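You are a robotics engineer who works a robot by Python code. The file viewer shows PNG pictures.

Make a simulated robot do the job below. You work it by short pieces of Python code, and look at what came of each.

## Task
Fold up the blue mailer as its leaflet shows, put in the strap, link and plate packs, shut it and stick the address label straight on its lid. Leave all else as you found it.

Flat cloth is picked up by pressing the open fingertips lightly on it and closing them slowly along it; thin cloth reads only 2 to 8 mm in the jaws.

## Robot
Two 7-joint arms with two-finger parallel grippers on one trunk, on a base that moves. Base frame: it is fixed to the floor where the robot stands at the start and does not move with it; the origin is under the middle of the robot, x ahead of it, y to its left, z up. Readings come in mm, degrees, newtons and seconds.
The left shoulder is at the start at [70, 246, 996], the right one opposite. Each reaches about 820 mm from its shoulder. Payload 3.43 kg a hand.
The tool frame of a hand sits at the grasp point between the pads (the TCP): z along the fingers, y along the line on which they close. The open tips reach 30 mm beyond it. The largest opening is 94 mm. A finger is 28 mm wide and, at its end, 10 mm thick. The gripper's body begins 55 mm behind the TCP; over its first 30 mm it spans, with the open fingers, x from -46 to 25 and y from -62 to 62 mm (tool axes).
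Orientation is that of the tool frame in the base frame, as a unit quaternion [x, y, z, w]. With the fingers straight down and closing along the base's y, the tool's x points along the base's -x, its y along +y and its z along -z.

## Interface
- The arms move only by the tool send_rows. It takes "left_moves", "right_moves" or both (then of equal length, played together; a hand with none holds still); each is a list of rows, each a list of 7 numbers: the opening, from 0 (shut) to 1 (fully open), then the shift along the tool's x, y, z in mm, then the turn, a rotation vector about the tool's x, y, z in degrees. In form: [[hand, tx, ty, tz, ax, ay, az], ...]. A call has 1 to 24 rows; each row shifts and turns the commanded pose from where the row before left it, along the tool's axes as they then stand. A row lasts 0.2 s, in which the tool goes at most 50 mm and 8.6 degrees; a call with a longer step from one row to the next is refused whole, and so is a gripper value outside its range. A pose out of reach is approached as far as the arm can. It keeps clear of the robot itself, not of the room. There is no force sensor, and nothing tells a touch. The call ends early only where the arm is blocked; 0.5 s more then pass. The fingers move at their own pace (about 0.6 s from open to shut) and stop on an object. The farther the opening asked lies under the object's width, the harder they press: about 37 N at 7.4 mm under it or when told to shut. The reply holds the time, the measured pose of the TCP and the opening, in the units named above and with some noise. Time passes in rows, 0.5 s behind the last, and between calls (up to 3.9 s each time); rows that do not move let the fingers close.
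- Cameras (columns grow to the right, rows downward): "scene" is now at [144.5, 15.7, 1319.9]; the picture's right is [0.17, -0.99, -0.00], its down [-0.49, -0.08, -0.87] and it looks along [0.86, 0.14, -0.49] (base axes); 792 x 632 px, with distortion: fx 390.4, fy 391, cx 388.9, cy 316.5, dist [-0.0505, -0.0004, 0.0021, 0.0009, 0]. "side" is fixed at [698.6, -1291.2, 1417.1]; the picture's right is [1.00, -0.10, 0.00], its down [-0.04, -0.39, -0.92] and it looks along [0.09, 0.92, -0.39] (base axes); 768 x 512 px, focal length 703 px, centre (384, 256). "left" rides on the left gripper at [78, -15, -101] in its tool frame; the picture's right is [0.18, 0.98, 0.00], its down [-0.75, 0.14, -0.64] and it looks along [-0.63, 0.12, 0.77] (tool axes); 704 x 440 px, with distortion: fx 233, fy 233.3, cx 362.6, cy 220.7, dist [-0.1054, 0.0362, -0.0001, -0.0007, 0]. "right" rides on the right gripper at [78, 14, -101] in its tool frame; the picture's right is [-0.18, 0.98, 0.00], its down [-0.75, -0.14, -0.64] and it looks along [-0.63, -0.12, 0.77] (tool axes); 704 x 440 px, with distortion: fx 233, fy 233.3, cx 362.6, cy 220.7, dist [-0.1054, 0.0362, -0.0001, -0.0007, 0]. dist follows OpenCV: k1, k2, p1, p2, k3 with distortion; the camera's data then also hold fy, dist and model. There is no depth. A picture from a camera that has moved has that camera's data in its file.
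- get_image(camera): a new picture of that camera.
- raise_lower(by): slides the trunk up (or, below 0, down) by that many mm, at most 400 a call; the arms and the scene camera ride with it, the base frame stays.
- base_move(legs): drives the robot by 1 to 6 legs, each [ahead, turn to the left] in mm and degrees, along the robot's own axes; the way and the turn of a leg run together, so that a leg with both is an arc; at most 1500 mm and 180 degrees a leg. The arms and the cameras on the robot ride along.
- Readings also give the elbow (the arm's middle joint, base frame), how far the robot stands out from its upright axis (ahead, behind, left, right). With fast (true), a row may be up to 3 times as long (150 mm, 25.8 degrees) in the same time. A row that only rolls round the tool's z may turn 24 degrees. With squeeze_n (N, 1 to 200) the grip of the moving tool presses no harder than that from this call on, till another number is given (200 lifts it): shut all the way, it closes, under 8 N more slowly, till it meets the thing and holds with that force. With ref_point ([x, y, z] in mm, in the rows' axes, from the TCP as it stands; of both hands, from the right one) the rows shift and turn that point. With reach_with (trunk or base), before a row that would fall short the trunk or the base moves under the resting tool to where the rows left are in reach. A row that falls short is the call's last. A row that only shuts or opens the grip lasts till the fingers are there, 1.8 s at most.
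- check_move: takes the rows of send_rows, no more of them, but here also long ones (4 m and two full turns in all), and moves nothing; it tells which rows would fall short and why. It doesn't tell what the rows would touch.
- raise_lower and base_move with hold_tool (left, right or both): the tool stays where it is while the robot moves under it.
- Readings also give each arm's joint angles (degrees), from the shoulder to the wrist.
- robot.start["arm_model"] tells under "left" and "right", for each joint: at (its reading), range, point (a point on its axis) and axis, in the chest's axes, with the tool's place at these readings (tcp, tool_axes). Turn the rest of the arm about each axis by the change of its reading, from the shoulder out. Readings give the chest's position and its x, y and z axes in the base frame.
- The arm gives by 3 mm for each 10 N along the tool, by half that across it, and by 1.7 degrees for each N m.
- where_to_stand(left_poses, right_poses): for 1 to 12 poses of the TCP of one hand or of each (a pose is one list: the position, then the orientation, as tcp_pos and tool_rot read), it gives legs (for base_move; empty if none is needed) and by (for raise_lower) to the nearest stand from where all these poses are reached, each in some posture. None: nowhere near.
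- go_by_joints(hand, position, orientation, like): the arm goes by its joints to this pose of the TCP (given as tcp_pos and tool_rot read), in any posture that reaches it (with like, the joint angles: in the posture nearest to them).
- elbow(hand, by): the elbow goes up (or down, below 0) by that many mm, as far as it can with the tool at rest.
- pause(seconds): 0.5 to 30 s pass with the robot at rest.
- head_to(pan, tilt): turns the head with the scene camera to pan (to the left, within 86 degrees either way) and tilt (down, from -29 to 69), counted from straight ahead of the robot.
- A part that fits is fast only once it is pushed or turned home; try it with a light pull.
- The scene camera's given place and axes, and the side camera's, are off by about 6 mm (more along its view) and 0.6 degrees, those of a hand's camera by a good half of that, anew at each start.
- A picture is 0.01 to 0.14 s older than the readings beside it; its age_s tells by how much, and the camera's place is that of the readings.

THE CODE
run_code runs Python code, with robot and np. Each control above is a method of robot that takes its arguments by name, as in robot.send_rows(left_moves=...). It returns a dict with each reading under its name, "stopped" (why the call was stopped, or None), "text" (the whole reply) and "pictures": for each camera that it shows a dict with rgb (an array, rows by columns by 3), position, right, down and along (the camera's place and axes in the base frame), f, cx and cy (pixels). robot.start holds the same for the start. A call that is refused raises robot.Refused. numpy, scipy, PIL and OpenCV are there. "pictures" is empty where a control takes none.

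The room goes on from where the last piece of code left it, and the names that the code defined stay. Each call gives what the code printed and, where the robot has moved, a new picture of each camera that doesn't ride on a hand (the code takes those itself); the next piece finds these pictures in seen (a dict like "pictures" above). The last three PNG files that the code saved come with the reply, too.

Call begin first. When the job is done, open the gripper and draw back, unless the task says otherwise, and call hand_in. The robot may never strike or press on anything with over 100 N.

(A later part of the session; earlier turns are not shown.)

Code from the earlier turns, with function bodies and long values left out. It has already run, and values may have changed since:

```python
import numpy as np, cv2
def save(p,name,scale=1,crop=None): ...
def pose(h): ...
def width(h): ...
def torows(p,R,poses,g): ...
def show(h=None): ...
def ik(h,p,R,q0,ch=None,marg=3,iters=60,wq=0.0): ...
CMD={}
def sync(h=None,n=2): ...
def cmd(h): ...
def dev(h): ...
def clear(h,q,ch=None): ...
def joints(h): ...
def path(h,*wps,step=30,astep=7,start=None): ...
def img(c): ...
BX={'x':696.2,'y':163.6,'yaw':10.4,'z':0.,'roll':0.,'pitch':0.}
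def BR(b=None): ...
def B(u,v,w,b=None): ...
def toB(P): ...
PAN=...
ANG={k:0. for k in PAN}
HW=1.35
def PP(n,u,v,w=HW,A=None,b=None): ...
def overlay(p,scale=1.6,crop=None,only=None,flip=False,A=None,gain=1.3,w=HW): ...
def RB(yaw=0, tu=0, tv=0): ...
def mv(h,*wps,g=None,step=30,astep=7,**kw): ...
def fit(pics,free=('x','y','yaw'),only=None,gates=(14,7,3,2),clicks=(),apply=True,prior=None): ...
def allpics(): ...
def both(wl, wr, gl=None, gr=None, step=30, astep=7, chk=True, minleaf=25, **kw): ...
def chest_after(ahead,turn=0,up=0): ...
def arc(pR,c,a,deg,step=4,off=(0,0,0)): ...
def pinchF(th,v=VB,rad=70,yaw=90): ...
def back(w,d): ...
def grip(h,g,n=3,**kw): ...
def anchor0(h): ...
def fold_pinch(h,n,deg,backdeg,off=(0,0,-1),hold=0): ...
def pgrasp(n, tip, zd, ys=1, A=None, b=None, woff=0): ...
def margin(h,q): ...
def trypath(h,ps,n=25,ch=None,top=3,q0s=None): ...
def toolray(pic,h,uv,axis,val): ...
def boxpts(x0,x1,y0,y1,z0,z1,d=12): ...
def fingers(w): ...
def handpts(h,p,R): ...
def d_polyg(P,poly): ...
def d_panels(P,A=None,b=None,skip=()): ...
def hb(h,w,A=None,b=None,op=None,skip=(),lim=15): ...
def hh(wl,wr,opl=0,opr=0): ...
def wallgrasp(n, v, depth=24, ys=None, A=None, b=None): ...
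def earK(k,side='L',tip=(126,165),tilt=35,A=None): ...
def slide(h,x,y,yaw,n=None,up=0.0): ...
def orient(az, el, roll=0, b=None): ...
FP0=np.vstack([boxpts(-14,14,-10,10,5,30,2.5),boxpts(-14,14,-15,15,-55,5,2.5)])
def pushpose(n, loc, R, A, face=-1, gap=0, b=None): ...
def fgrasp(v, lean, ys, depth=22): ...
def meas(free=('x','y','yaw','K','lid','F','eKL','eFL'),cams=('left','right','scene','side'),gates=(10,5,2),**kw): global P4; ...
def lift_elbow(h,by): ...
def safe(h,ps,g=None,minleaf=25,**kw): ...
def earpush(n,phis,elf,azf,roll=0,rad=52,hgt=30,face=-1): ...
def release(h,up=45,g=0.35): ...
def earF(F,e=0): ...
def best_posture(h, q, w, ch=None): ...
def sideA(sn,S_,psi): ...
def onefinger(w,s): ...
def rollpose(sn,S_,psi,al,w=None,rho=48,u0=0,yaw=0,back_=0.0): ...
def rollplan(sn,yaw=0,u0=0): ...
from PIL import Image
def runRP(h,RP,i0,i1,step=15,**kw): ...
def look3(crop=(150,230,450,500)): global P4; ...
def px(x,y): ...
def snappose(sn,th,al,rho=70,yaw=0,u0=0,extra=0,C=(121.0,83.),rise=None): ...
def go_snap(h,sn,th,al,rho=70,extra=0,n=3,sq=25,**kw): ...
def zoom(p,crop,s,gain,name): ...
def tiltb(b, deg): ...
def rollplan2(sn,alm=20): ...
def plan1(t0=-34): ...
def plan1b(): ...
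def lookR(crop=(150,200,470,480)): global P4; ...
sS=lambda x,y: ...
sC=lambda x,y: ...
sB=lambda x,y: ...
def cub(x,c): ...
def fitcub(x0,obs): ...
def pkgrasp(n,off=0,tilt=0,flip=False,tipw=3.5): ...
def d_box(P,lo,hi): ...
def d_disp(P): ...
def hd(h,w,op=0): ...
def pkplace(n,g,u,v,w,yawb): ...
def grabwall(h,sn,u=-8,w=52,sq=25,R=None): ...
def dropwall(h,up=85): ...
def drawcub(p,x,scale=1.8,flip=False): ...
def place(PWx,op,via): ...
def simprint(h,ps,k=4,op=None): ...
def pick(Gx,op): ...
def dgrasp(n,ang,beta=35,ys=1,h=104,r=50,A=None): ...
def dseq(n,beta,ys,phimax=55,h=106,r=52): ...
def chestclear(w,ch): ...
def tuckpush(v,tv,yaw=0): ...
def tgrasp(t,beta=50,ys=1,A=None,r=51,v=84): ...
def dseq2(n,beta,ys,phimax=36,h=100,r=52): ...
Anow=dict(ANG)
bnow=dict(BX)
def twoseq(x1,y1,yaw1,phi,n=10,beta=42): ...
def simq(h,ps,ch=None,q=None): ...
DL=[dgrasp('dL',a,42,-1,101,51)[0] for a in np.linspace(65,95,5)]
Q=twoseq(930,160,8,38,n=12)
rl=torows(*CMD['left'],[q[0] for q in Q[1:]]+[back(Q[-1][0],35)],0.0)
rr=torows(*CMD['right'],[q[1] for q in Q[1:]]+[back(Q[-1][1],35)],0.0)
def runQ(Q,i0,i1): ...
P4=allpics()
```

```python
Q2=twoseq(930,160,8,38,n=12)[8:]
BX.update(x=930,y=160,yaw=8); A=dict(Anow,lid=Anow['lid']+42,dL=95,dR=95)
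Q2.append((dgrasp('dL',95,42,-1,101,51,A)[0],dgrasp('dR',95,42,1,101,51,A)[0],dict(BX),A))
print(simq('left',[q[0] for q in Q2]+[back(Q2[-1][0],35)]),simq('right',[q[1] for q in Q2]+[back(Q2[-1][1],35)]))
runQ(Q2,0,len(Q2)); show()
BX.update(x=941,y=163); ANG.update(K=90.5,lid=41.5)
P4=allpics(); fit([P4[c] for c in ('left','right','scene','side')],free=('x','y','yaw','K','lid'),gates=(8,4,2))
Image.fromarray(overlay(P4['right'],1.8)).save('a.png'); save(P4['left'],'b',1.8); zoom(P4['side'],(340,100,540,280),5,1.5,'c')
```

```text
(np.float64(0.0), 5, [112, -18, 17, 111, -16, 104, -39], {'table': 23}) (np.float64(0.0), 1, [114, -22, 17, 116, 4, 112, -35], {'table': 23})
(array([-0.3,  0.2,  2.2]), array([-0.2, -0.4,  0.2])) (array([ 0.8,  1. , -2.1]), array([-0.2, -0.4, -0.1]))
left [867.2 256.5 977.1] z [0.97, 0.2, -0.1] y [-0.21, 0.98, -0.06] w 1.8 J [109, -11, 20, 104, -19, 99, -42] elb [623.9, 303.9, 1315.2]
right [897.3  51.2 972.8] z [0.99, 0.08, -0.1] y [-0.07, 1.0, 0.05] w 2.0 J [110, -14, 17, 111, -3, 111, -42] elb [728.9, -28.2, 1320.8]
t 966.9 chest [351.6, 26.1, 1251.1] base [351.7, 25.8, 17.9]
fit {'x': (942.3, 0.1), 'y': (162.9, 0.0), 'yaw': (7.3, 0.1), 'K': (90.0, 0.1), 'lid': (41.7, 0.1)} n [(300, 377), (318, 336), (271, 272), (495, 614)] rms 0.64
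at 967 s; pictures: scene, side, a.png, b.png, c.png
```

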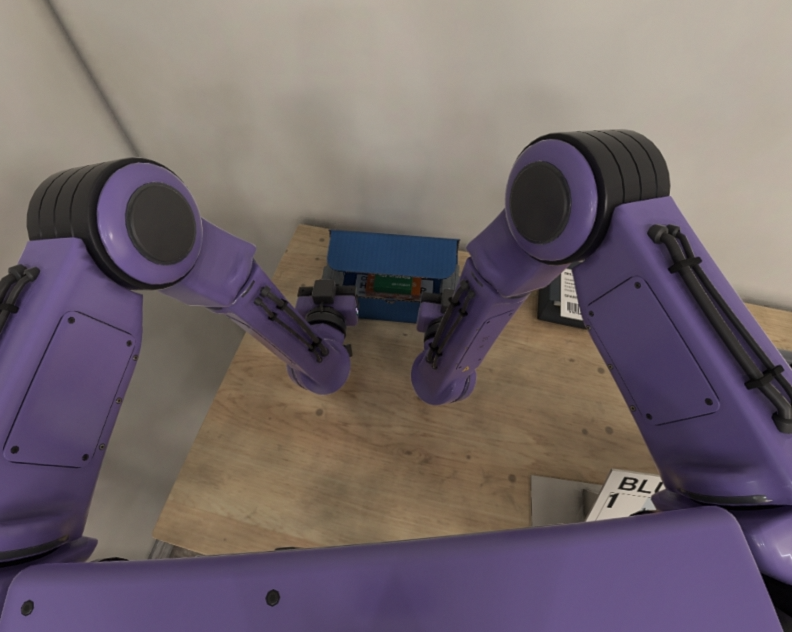

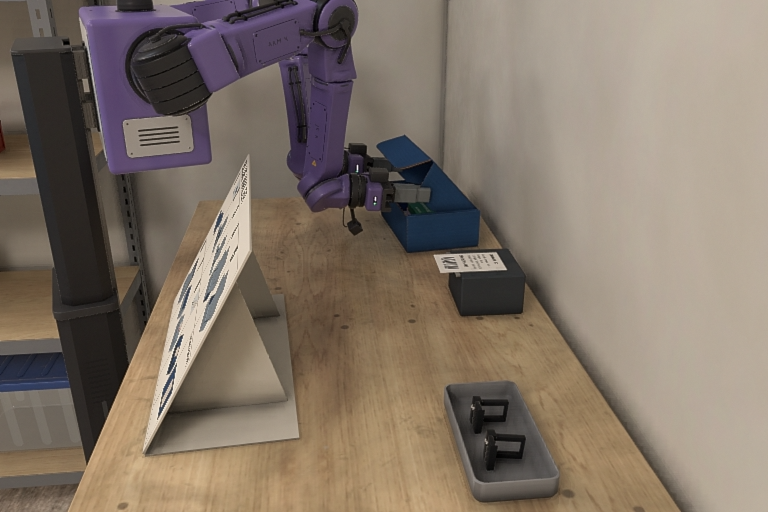

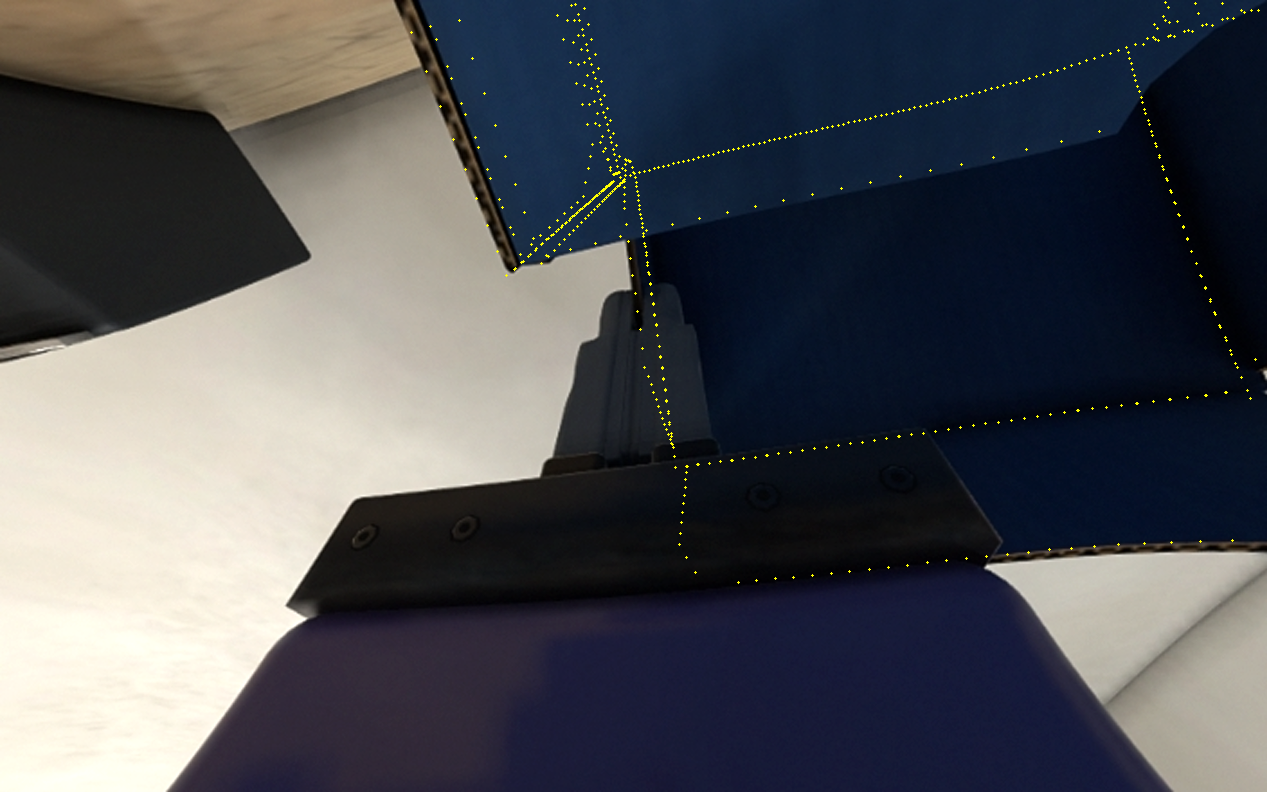

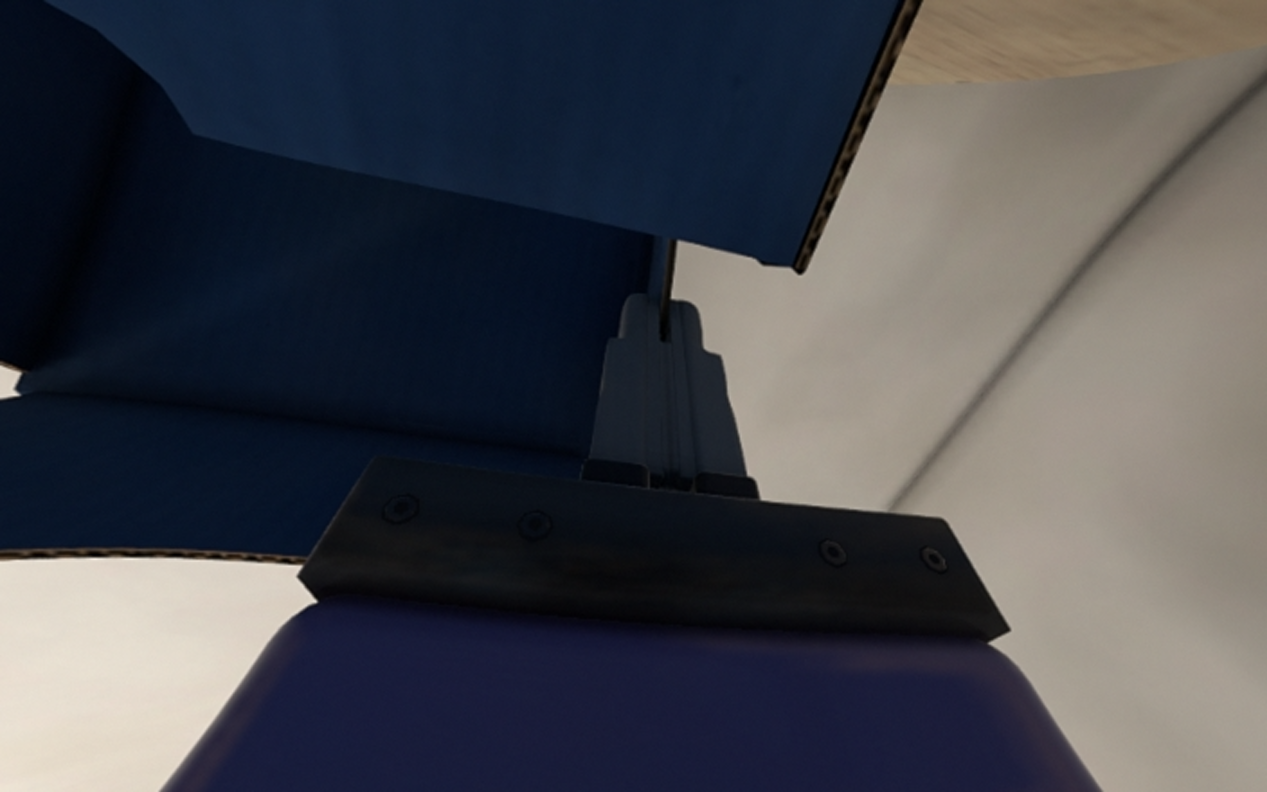

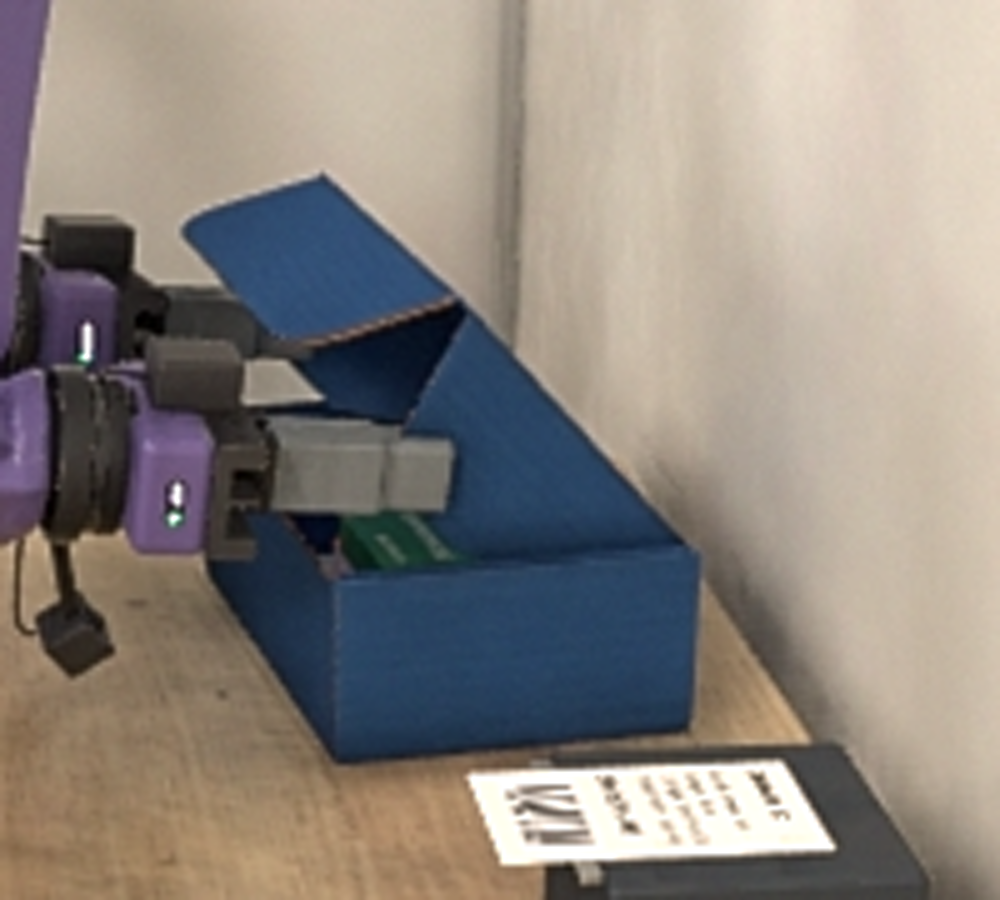

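```python
grip('right',[.05,.10,.16,.22],n=4); print(width('right'))
mv('right',back(cmd('right'),40),g=.22,step=12)
def ridge(phi,v,R,gap=0):
    A=dict(ANG,lid=phi+90-ANG['K']); P=np.ravel(PP('lid',307,v,HW,A=A))+[0,0,HW+0.3+gap]
    p=P-R[:,2]*30; F=FP0@R.T+p; return (p+[0,0,P[2]-F[:,2].min()],R)
Rr=RB(0,6,10); w=ridge(41.7,-35,Rr,gap=25); print(np.round(toB(w[0])))
c=cmd('right')
ps=path('right',(c[0]+BR()@[-25,-45,30],RB(0,60,10)),(B(-110,-150,240),RB(0,25,10)),(B(-60,-80,260),Rr),w)
simprint('right',ps,k=3,op=20); print(min(hh(cmd('left'),q) for q in ps))
```

```text
21.0
[-27. -40. 253.]
0 [852.  35. 987.] 0.1 [115  -5  23 124  -9 114 -46] {'table': 48} {}
3 [ 838.   -1. 1009.] 0.0 [127  18  23 139  -7  89 -44] {} {}
6 [ 846.   -0. 1058.] 0.0 [145  33  25 138  36  51 -64] {} {}
9 [ 866.   25. 1097.] 0.0 [ 148   31   30  121   98   44 -116] {} {}
12 [ 907.   98. 1106.] 0.0 [ 132   22   42   93  115   62 -141] {} {}
13 [ 921.  120. 1103.] 0.0 [ 128   18   43   86  116   64 -143] {} {}
111
at 970 s; pictures: scene, side
```

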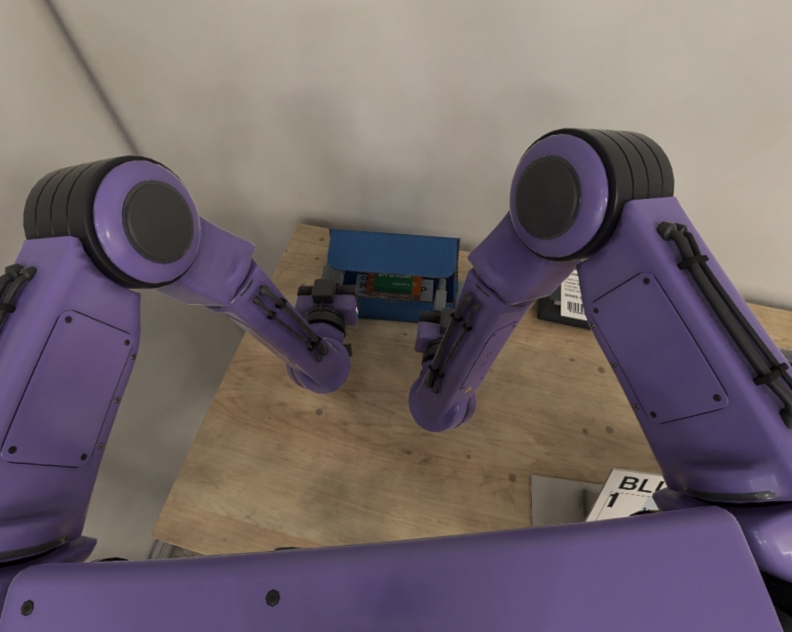

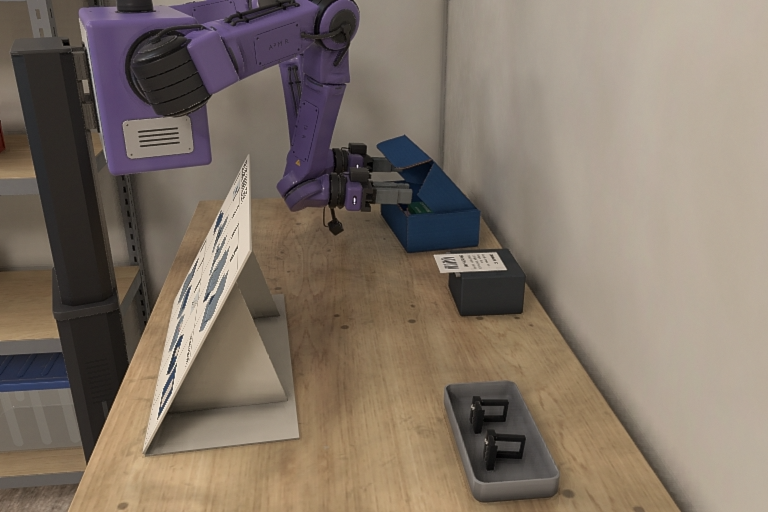

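```python
safe('right',ps[:5],g=.22); safe('right',ps[5:],g=0); print(dev('right')); sync('right',n=2)
P4=allpics(); fit([P4[c] for c in ('left','right','scene','side')],free=('x','y','yaw','K','lid','tuck','dR'),gates=(8,4,2))
phi=ANG['K']+ANG['lid']-90
mv('right',ridge(phi,-35,Rr,gap=0.5),g=0,step=8); show()
P4=allpics(); Image.fromarray(overlay(P4['right'],1.8,flip=True)).save('a.png'); zoom(P4['side'],(340,100,540,280),5,1.5,'c')
```

```text
(array([ 0.5,  2.2, -4.1]), array([-0.1, -0.2, -0.1]))
fit {'x': (942.7, 0.1), 'y': (163.0, 0.1), 'yaw': (8.0, 0.0), 'K': (92.7, 0.1), 'lid': (38.4, 0.2), 'tuck': (65.0, 0.1), 'dR': (96.5, 3.4)} n [(466, 533), (696, 700), (418, 438), (514, 603)] rms 0.63
left [867.6 255.8 977.1] z [0.97, 0.2, -0.11] y [-0.2, 0.98, -0.06] w 1.8 J [109, -11, 20, 105, -19, 99, -43] elb [624.0, 303.2, 1318.3]
right [ 919.8  118.7 1079.3] z [0.08, 0.19, -0.98] y [-0.12, 0.98, 0.18] w 0.0 J [124, 20, 46, 88, 110, 63, -139] elb [750.3, -188.4, 1387.3]
t 975.9 chest [350.2, 24.5, 1251.4] base [351.7, 25.8, 17.9]
at 976 s; pictures: scene, side, a.png, c.png
```

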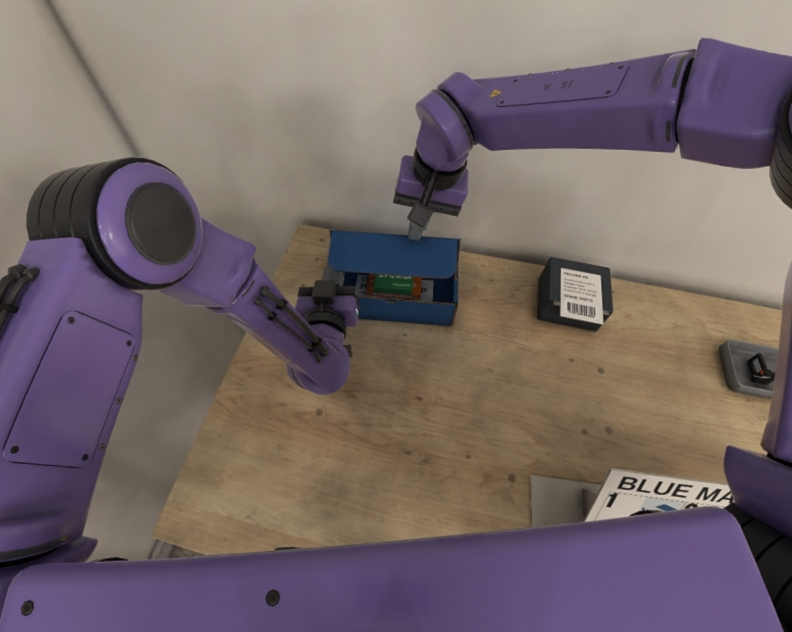

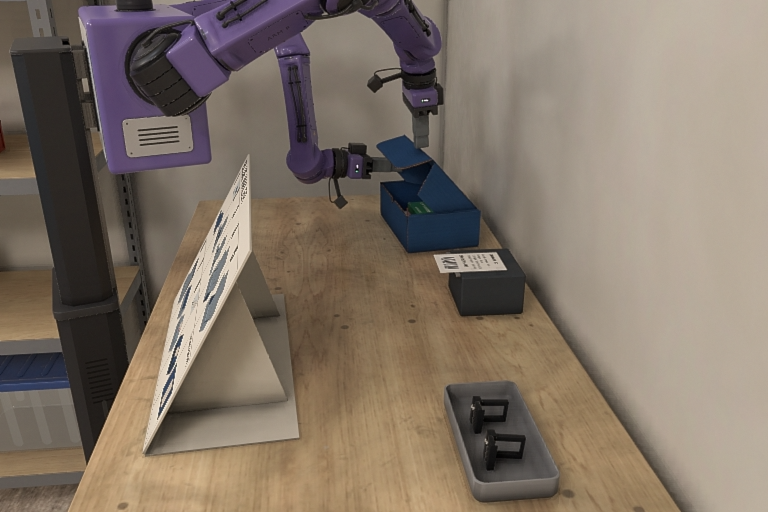

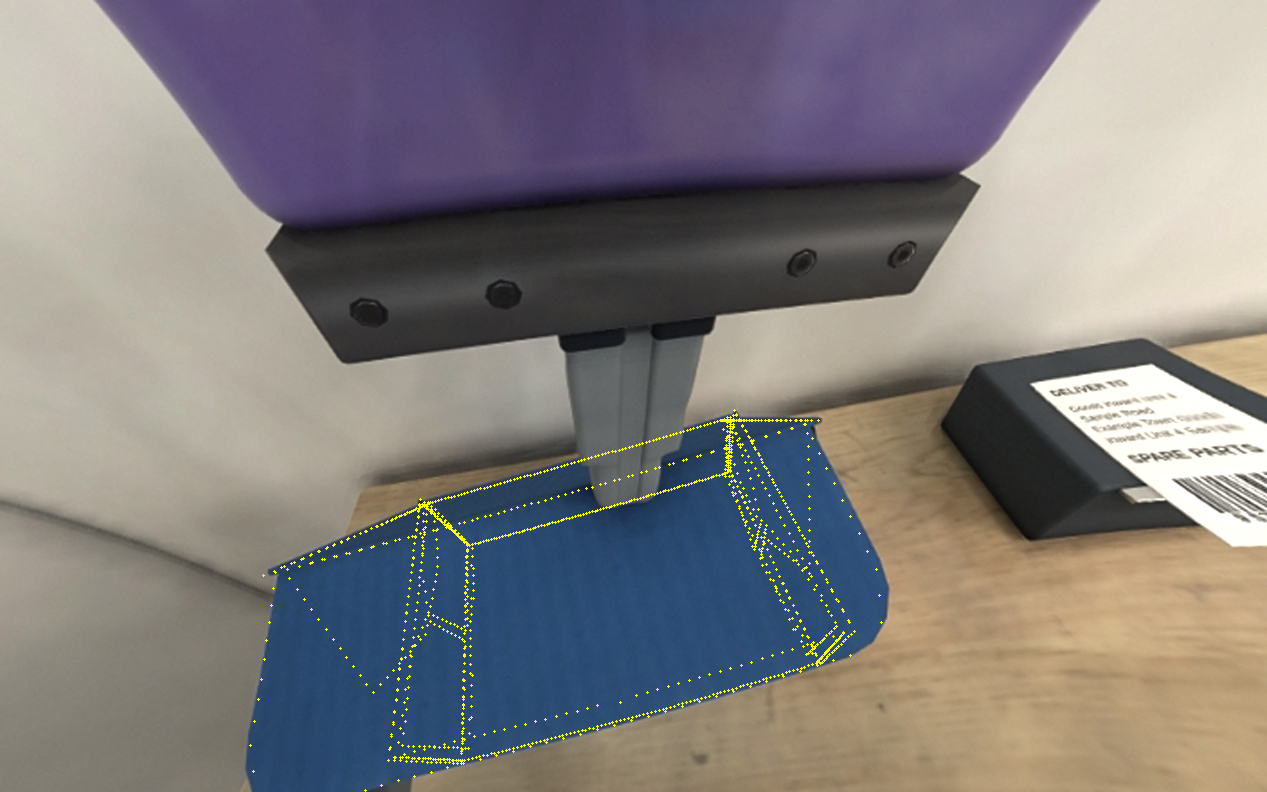

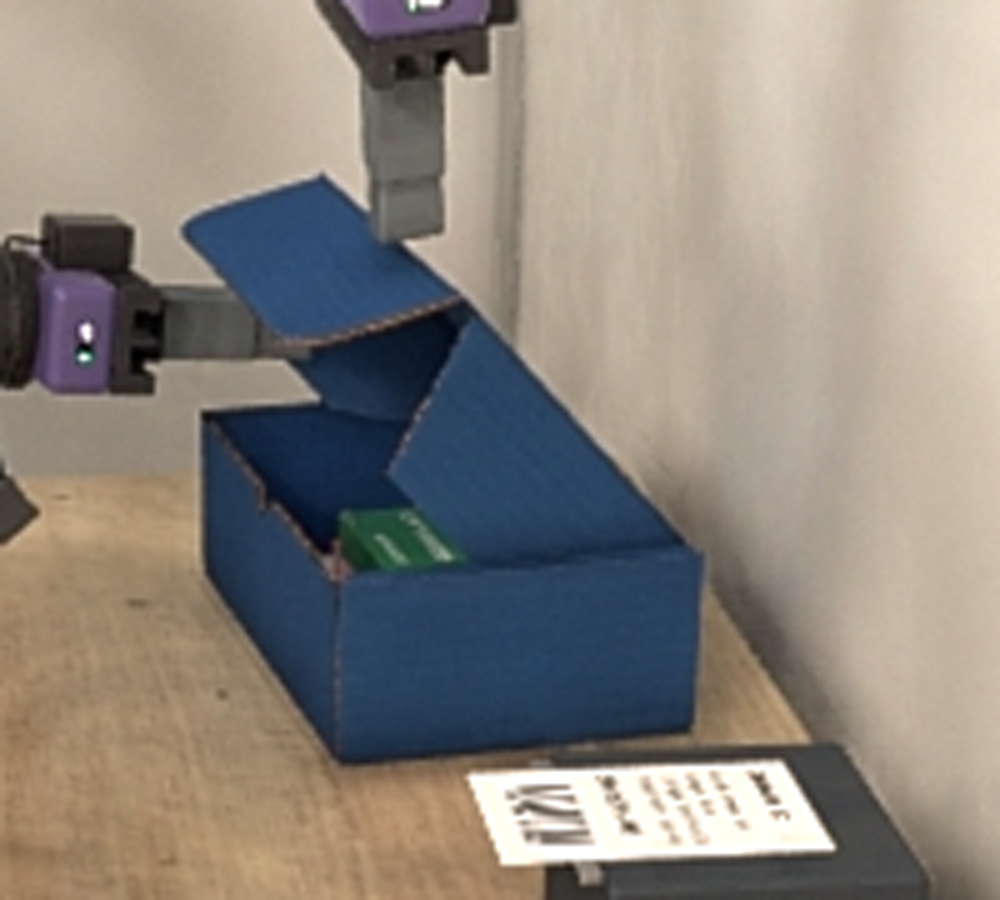

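```python
import inspect
P4=allpics()
save(P4['left']['rgb'],'l') if False else None
zoom(P4['left'],(0,0,704,440),1.6,1.3,'l'); zoom(P4['right'],(0,0,704,440),1.6,1.3,'r'); zoom(P4['scene'],(200,100,600,420),2.6,1.3,'s')
print(pose('left'),pose('right'),dev('left'),dev('right'))
```

```text
(array([867.6, 255.8, 977.1]), array([[-0.1, -0.2,  1. ],
       [-0.1,  1. ,  0.2],
       [-1. , -0.1, -0.1]])) (array([ 919.8,  118.7, 1079.3]), array([[-1. , -0.1,  0.1],
       [-0.1,  1. ,  0.2],
       [-0.1,  0.2, -1. ]])) (array([ 0.1, -0.5,  2.2]), array([ 0.1, -0.2, -0. ])) (array([ 1. , -0.4,  0.1]), array([ 0.1,  0.1, -0. ]))
at 976 s; pictures: l.png, r.png, s.png
```

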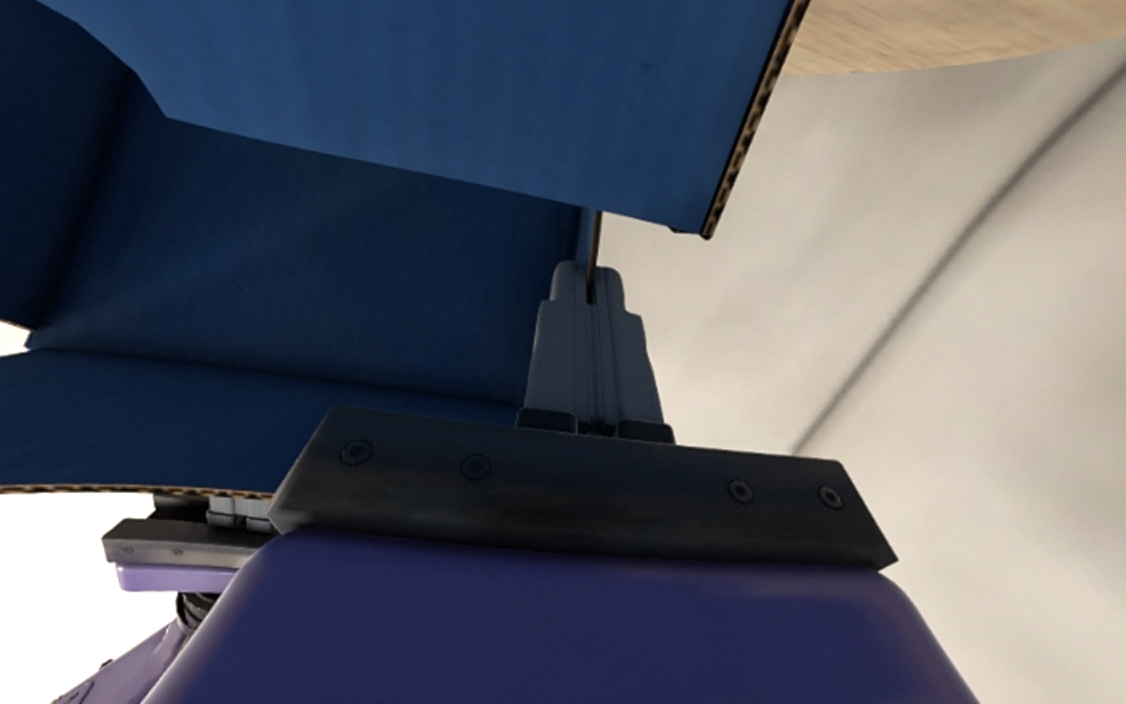

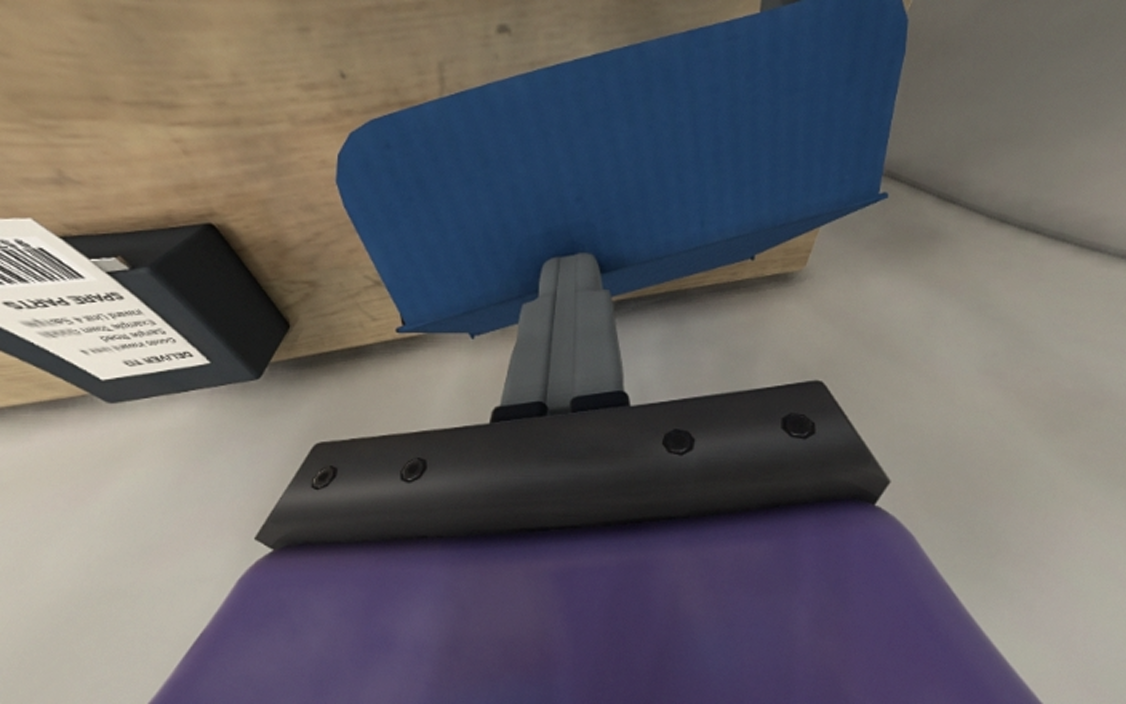

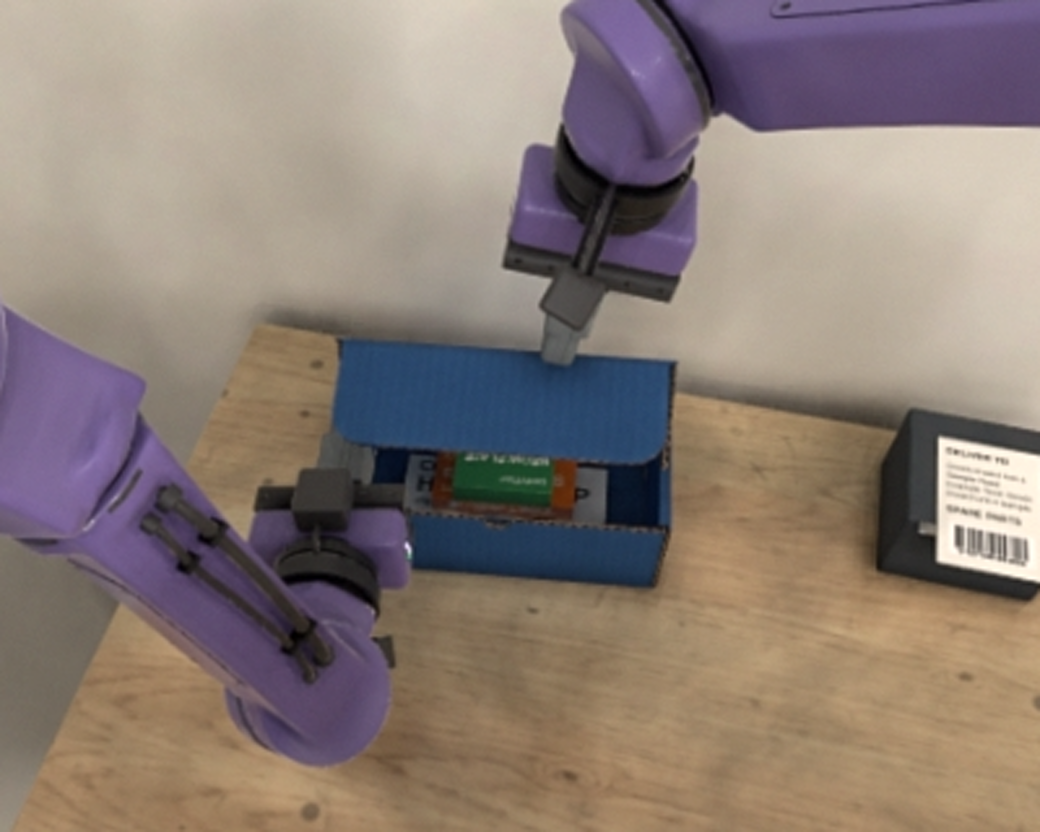

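```python
print(grip('left',[.05,.1,.16,.22],n=4))
p=img('left'); zoom(p,(0,0,704,440),1.4,1.3,'l0')
w=back(cmd('left'),40)
print(clear('left',joints('left')))
simprint('left',path('left',w,step=10),k=2,op=20)
```

```text
20.3
{'leaf': 309, 'shelf': 144, 'wallL': 415, 'wallB': 274, 'table': 23, 'disp': 346}
0 [860. 255. 976.] 0.1 [109 -12  19 106 -19 100 -43] {'table': 24} {'f:dL': 8}
2 [844. 252. 978.] 0.2 [110 -13  19 109 -19 103 -43] {'table': 26} {'f:dL': 8}
4 [829. 249. 979.] 0.2 [111 -14  19 112 -20 107 -43] {'table': 27} {}
at 977 s; pictures: scene, side, l0.png
```

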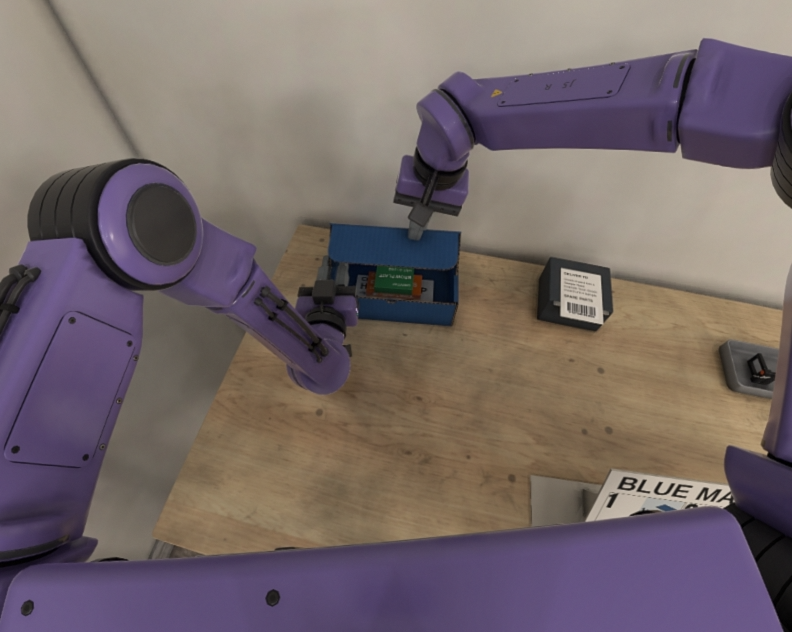

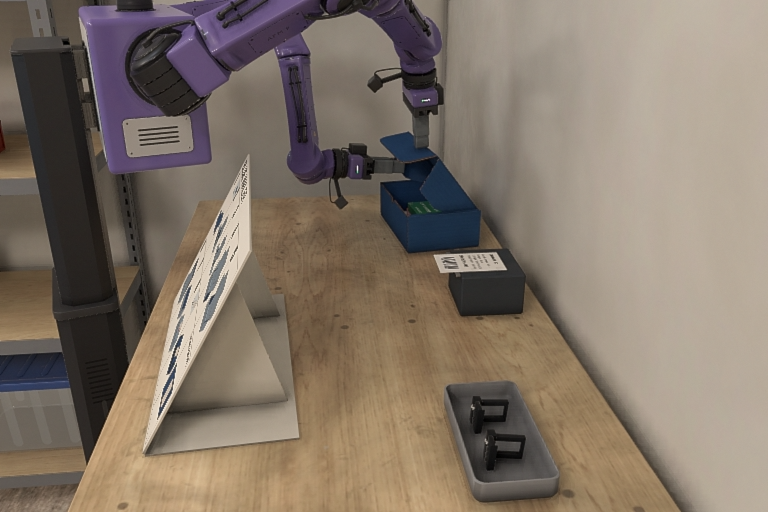

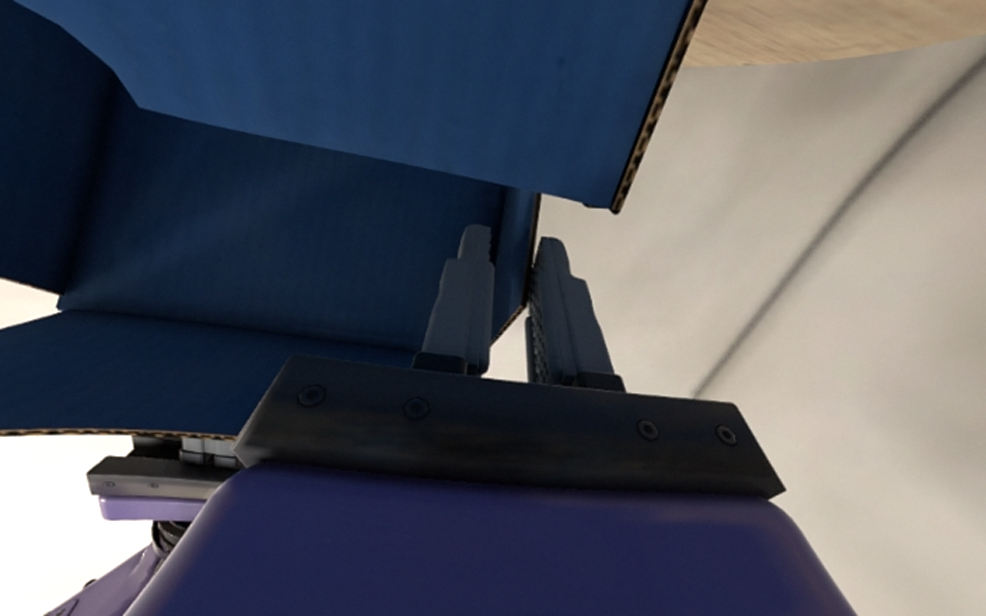

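```python
grip('left',[.26,.3],n=2)
mv('left',back(cmd('left'),20),step=5)
mv('left',back(cmd('left'),45),step=15)
P4=allpics()
zoom(P4['left'],(0,0,704,440),1.6,1.3,'l'); zoom(P4['side'],(330,80,530,280),4.5,1.4,'sd')
fit([P4[c] for c in P4],free=('x','y','yaw','K','lid','tuck','F','dL','dR'),gates=(8,4,2))
Image.fromarray(overlay(P4['left'],flip=True)).save('lo.png')
```

```text
fit {'x': (943.3, 0.1), 'y': (162.1, 0.1), 'yaw': (7.8, 0.0), 'K': (91.7, 0.1), 'lid': (35.7, 0.2), 'tuck': (63.5, 0.2), 'F': (88.0, 0.1), 'dL': (90.0, 0.2), 'dR': (88.3, 0.2)} n [(540, 700), (685, 700), (503, 555), (525, 617)] rms 0.67
at 980 s; pictures: scene, side, l.png, sd.png, lo.png
```

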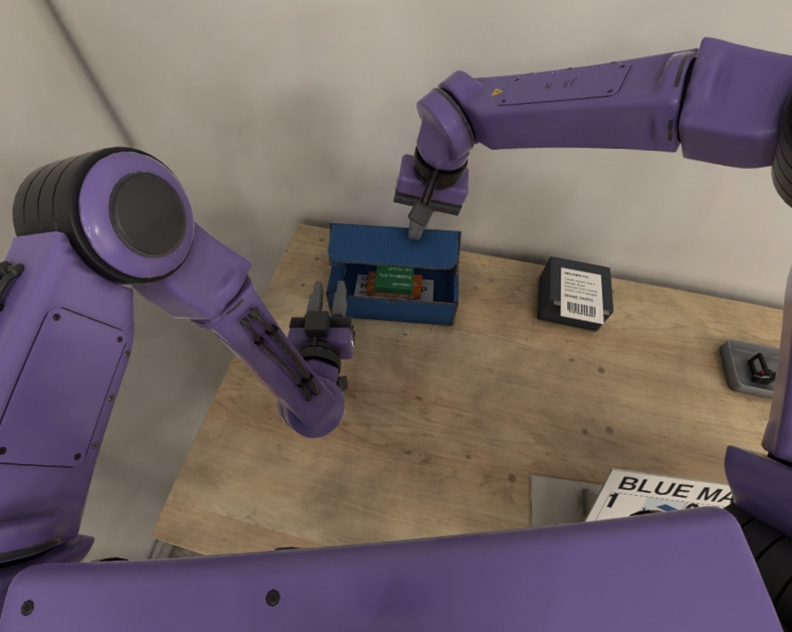

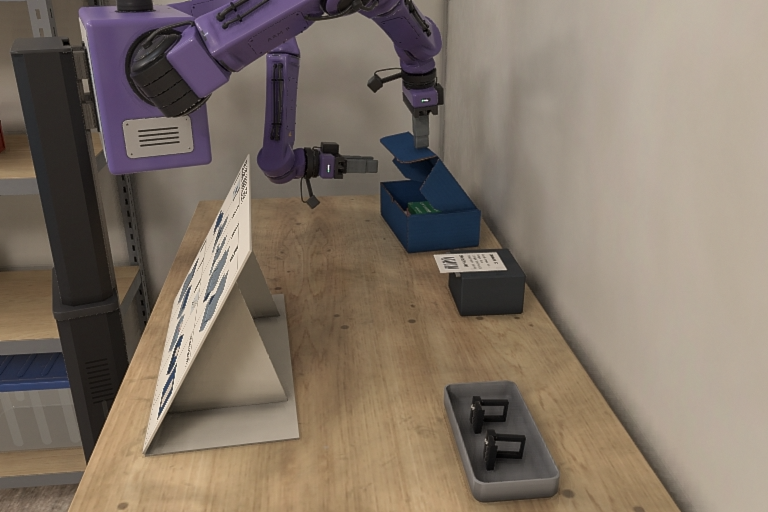

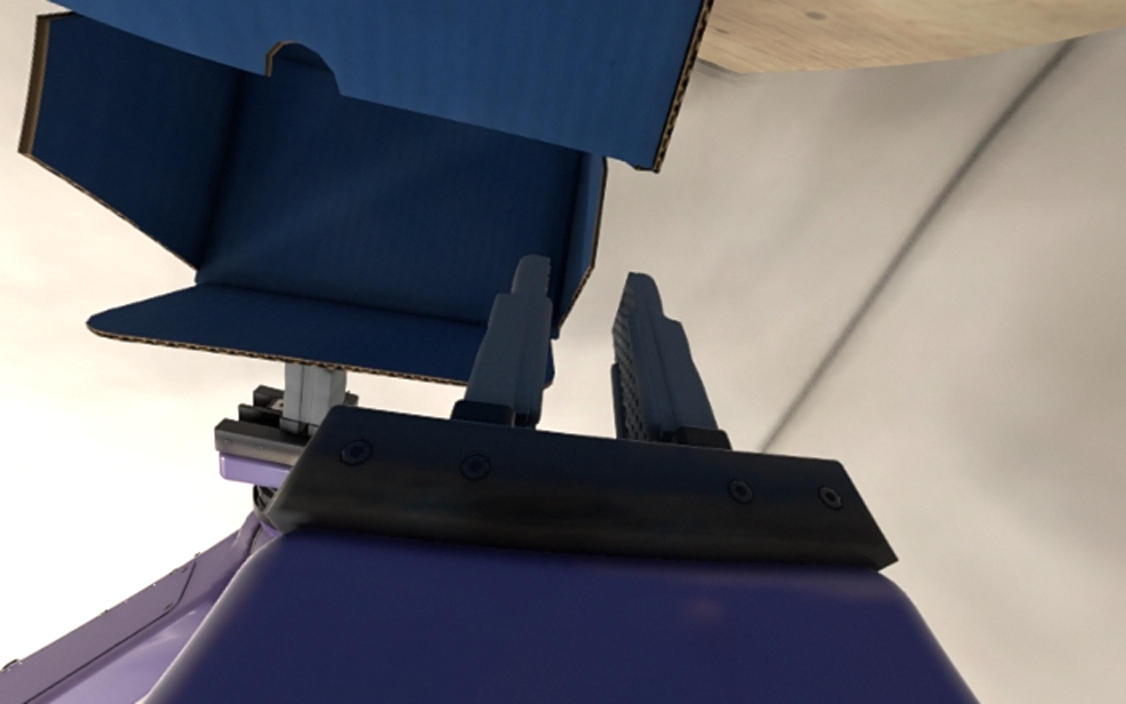

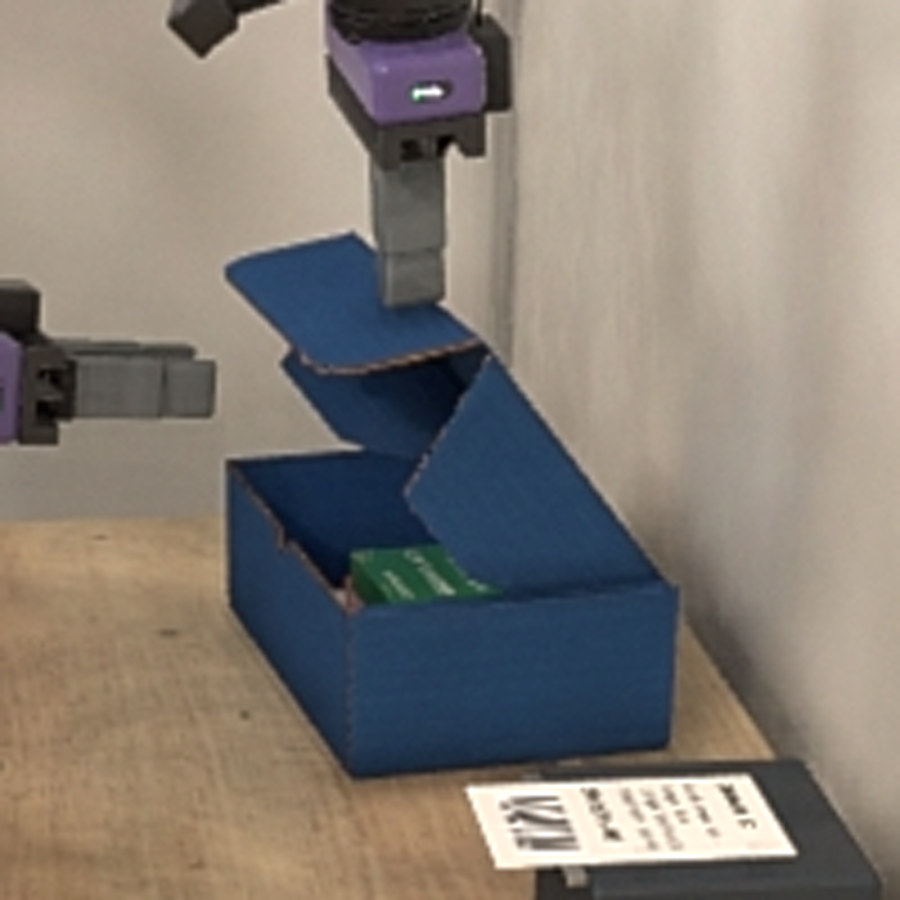

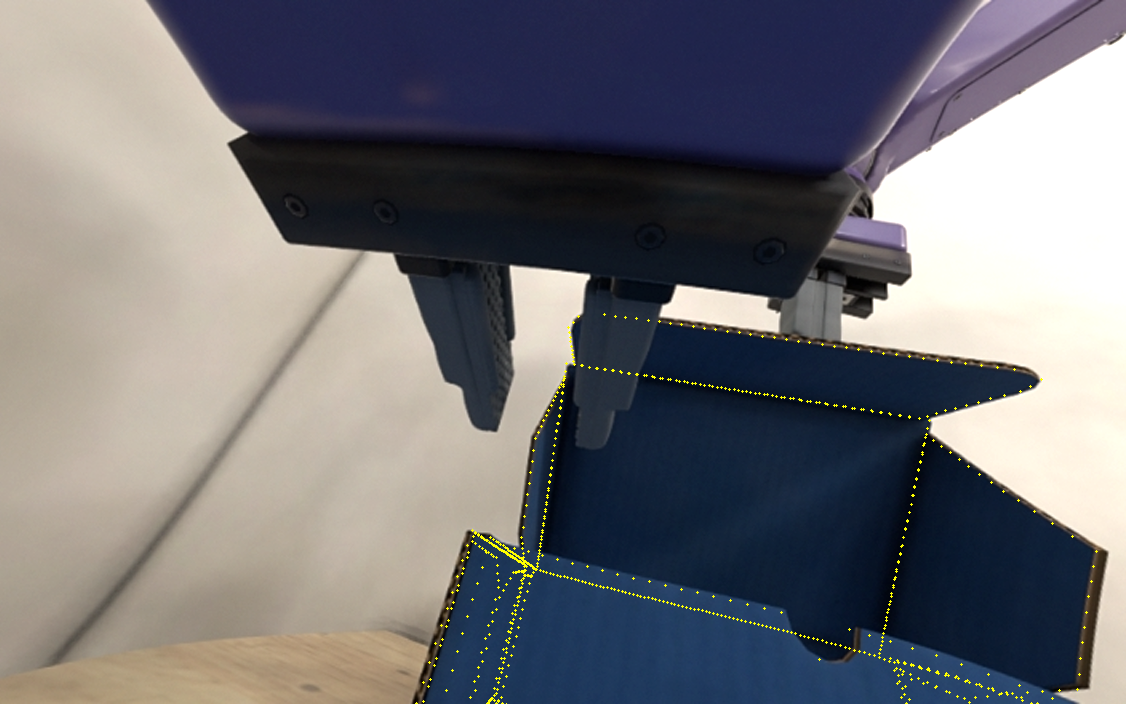

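```python
print(np.round(toB(pose('left')[0])), np.round(BR().T@pose('left')[1],2))
print(PAN['F'],PAN['tuck'],PAN['dL'],sep='\n')
RL=orient(180,10,180); print(np.round(BR().T@RL,2))
wL=(B(-185,-10,150),RL)
ps=path('left',back(cmd('left'),40),wL)
simprint('left',ps,k=2,op=0)
A=dict(ANG,K=91.5,lid=58-1.5)
for t in (64,80,95,106):
    A['tuck']=t; w=pushpose('tuck',(307+50,-10),RL,A)
    q,e,_=ik('left',*w,joints('left'),None,marg=1); print(t,np.round(toB(w[0])),round(e,1),np.round(q),clear('left',q),hb('left',w,A,op=0,skip=('tuck',)))
```

```text
[-126.  100.  133.] [[-0.1 -0.1  1. ]
 [-0.1  1.   0.1]
 [-1.  -0.1 -0.1]]
('base', (-76.5, 0), (0, 1), [(-76.5, -118), (-76.5, 118), (-155, 118), (-155, 10), (-145, 0), (-155, -10), (-155, -118)])
('lid', (307, 0), (0, -1), [(307, -105), (307, 105), (360, 105), (374, 99), (379.5, 86), (379.5, -86), (374, -99), (360, -105)])
('lid', (0, 110.3), (1, 0), [(158.5, 110.3), (164, 130), (180, 152), (220.5, 179.8), (274, 179.8), (298, 110.3)])
[[-0.2  0.   1. ]
 [-0.   1.  -0. ]
 [-1.  -0.  -0.2]]
0 [785. 240. 984.] 0.0 [111 -12  22 120 -25 118 -50] {'table': 32} {}
2 [764. 209. 990.] 0.0 [112 -16  26 123 -23 122 -53] {'table': 39} {}
4 [762. 154. 997.] 0.0 [113 -19  34 121 -18 120 -59] {'table': 50} {}
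5 [ 761.  127. 1000.] 0.0 [113 -20  37 120 -15 119 -63] {'table': 55} {}
64 [-132.  -10.  150.] 0.0 [111. -16.  36. 112. -13. 108. -61.] {'leaf': 195, 'shelf': 145, 'wallL': 437, 'wallB': 328, 'table': 54, 'disp': 273} {}
80 [-123.  -10.  135.] 0.0 [108. -17.  34. 109. -14. 106. -60.] {'leaf': 197, 'shelf': 145, 'wallL': 437, 'wallB': 320, 'table': 40, 'disp': 266} {}
95 [-111.  -10.  124.] 0.0 [106. -17.  33. 105. -15. 104. -60.] {'leaf': 200, 'shelf': 145, 'wallL': 437, 'wallB': 308, 'table': 29, 'disp': 259} {}
106 [-100.  -10.  119.] 0.0 [104. -16.  33. 103. -15. 102. -60.] {'leaf': 203, 'shelf': 145, 'wallL': 437, 'wallB': 297, 'table': 24, 'disp': 254} {}
at 980 s; pictures: none, as the robot has not moved
```

```python
mv('left',back(cmd('left'),40),wL,step=20)
grip('left',0.0,n=3)
print(np.round(toB(cmd('right')[0]),1),[ (ph,np.round(toB(ridge(ph,-35,Rr,0.5)[0]),1)) for ph in (37,41,45)])
ps=[ridge(ph,-35,Rr,0.5) for ph in np.arange(42,57.1,1.5)]
simprint('right',ps,k=3)
safe('right',ps)
P4=allpics()
ANG['lid']=55
fit([P4[c] for c in P4],free=('x','y','yaw','K','lid','tuck','F','dL','dR'),gates=(10,4,2))
zoom(P4['side'],(330,80,530,280),4.5,1.4,'sd')
Image.fromarray(overlay(P4['left'],flip=True)).save('lo.png')
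print(dev('right'))
```

```text
[-30.1 -39.2 229.2] [(37, array([-20. , -40.1, 236.1])), (41, array([-28.2, -40.1, 229.5])), (45, array([-35.9, -40.1, 222.3]))]
0 [ 919.  118. 1078.] 0.0 [ 123   20   46   88  110   62 -139] {} {}
3 [ 911.  117. 1069.] 0.0 [ 124   20   45   90  109   61 -137] {} {}
6 [ 903.  116. 1061.] 0.0 [ 124   21   45   92  108   59 -135] {} {}
9 [ 896.  115. 1051.] 0.0 [ 123   21   44   94  108   57 -132] {} {}
10 [ 894.  115. 1048.] 0.0 [ 123   21   44   94  108   56 -132] {} {}
fit {'x': (941.4, 0.3), 'y': (160.9, 0.1), 'yaw': (8.5, 0.0), 'K': (85.9, 0.2), 'lid': (58.2, 0.2), 'tuck': (60.8, 0.1), 'F': (89.3, 0.3), 'dL': (87.9, 0.3), 'dR': (87.4, 0.2)} n [(538, 700), (697, 700), (269, 391), (396, 524)] rms 0.54
(array([-1.4, -0.4,  1.6]), array([ 0.2,  0.3, -0.1]))
at 986 s; pictures: scene, side, sd.png, lo.png
```

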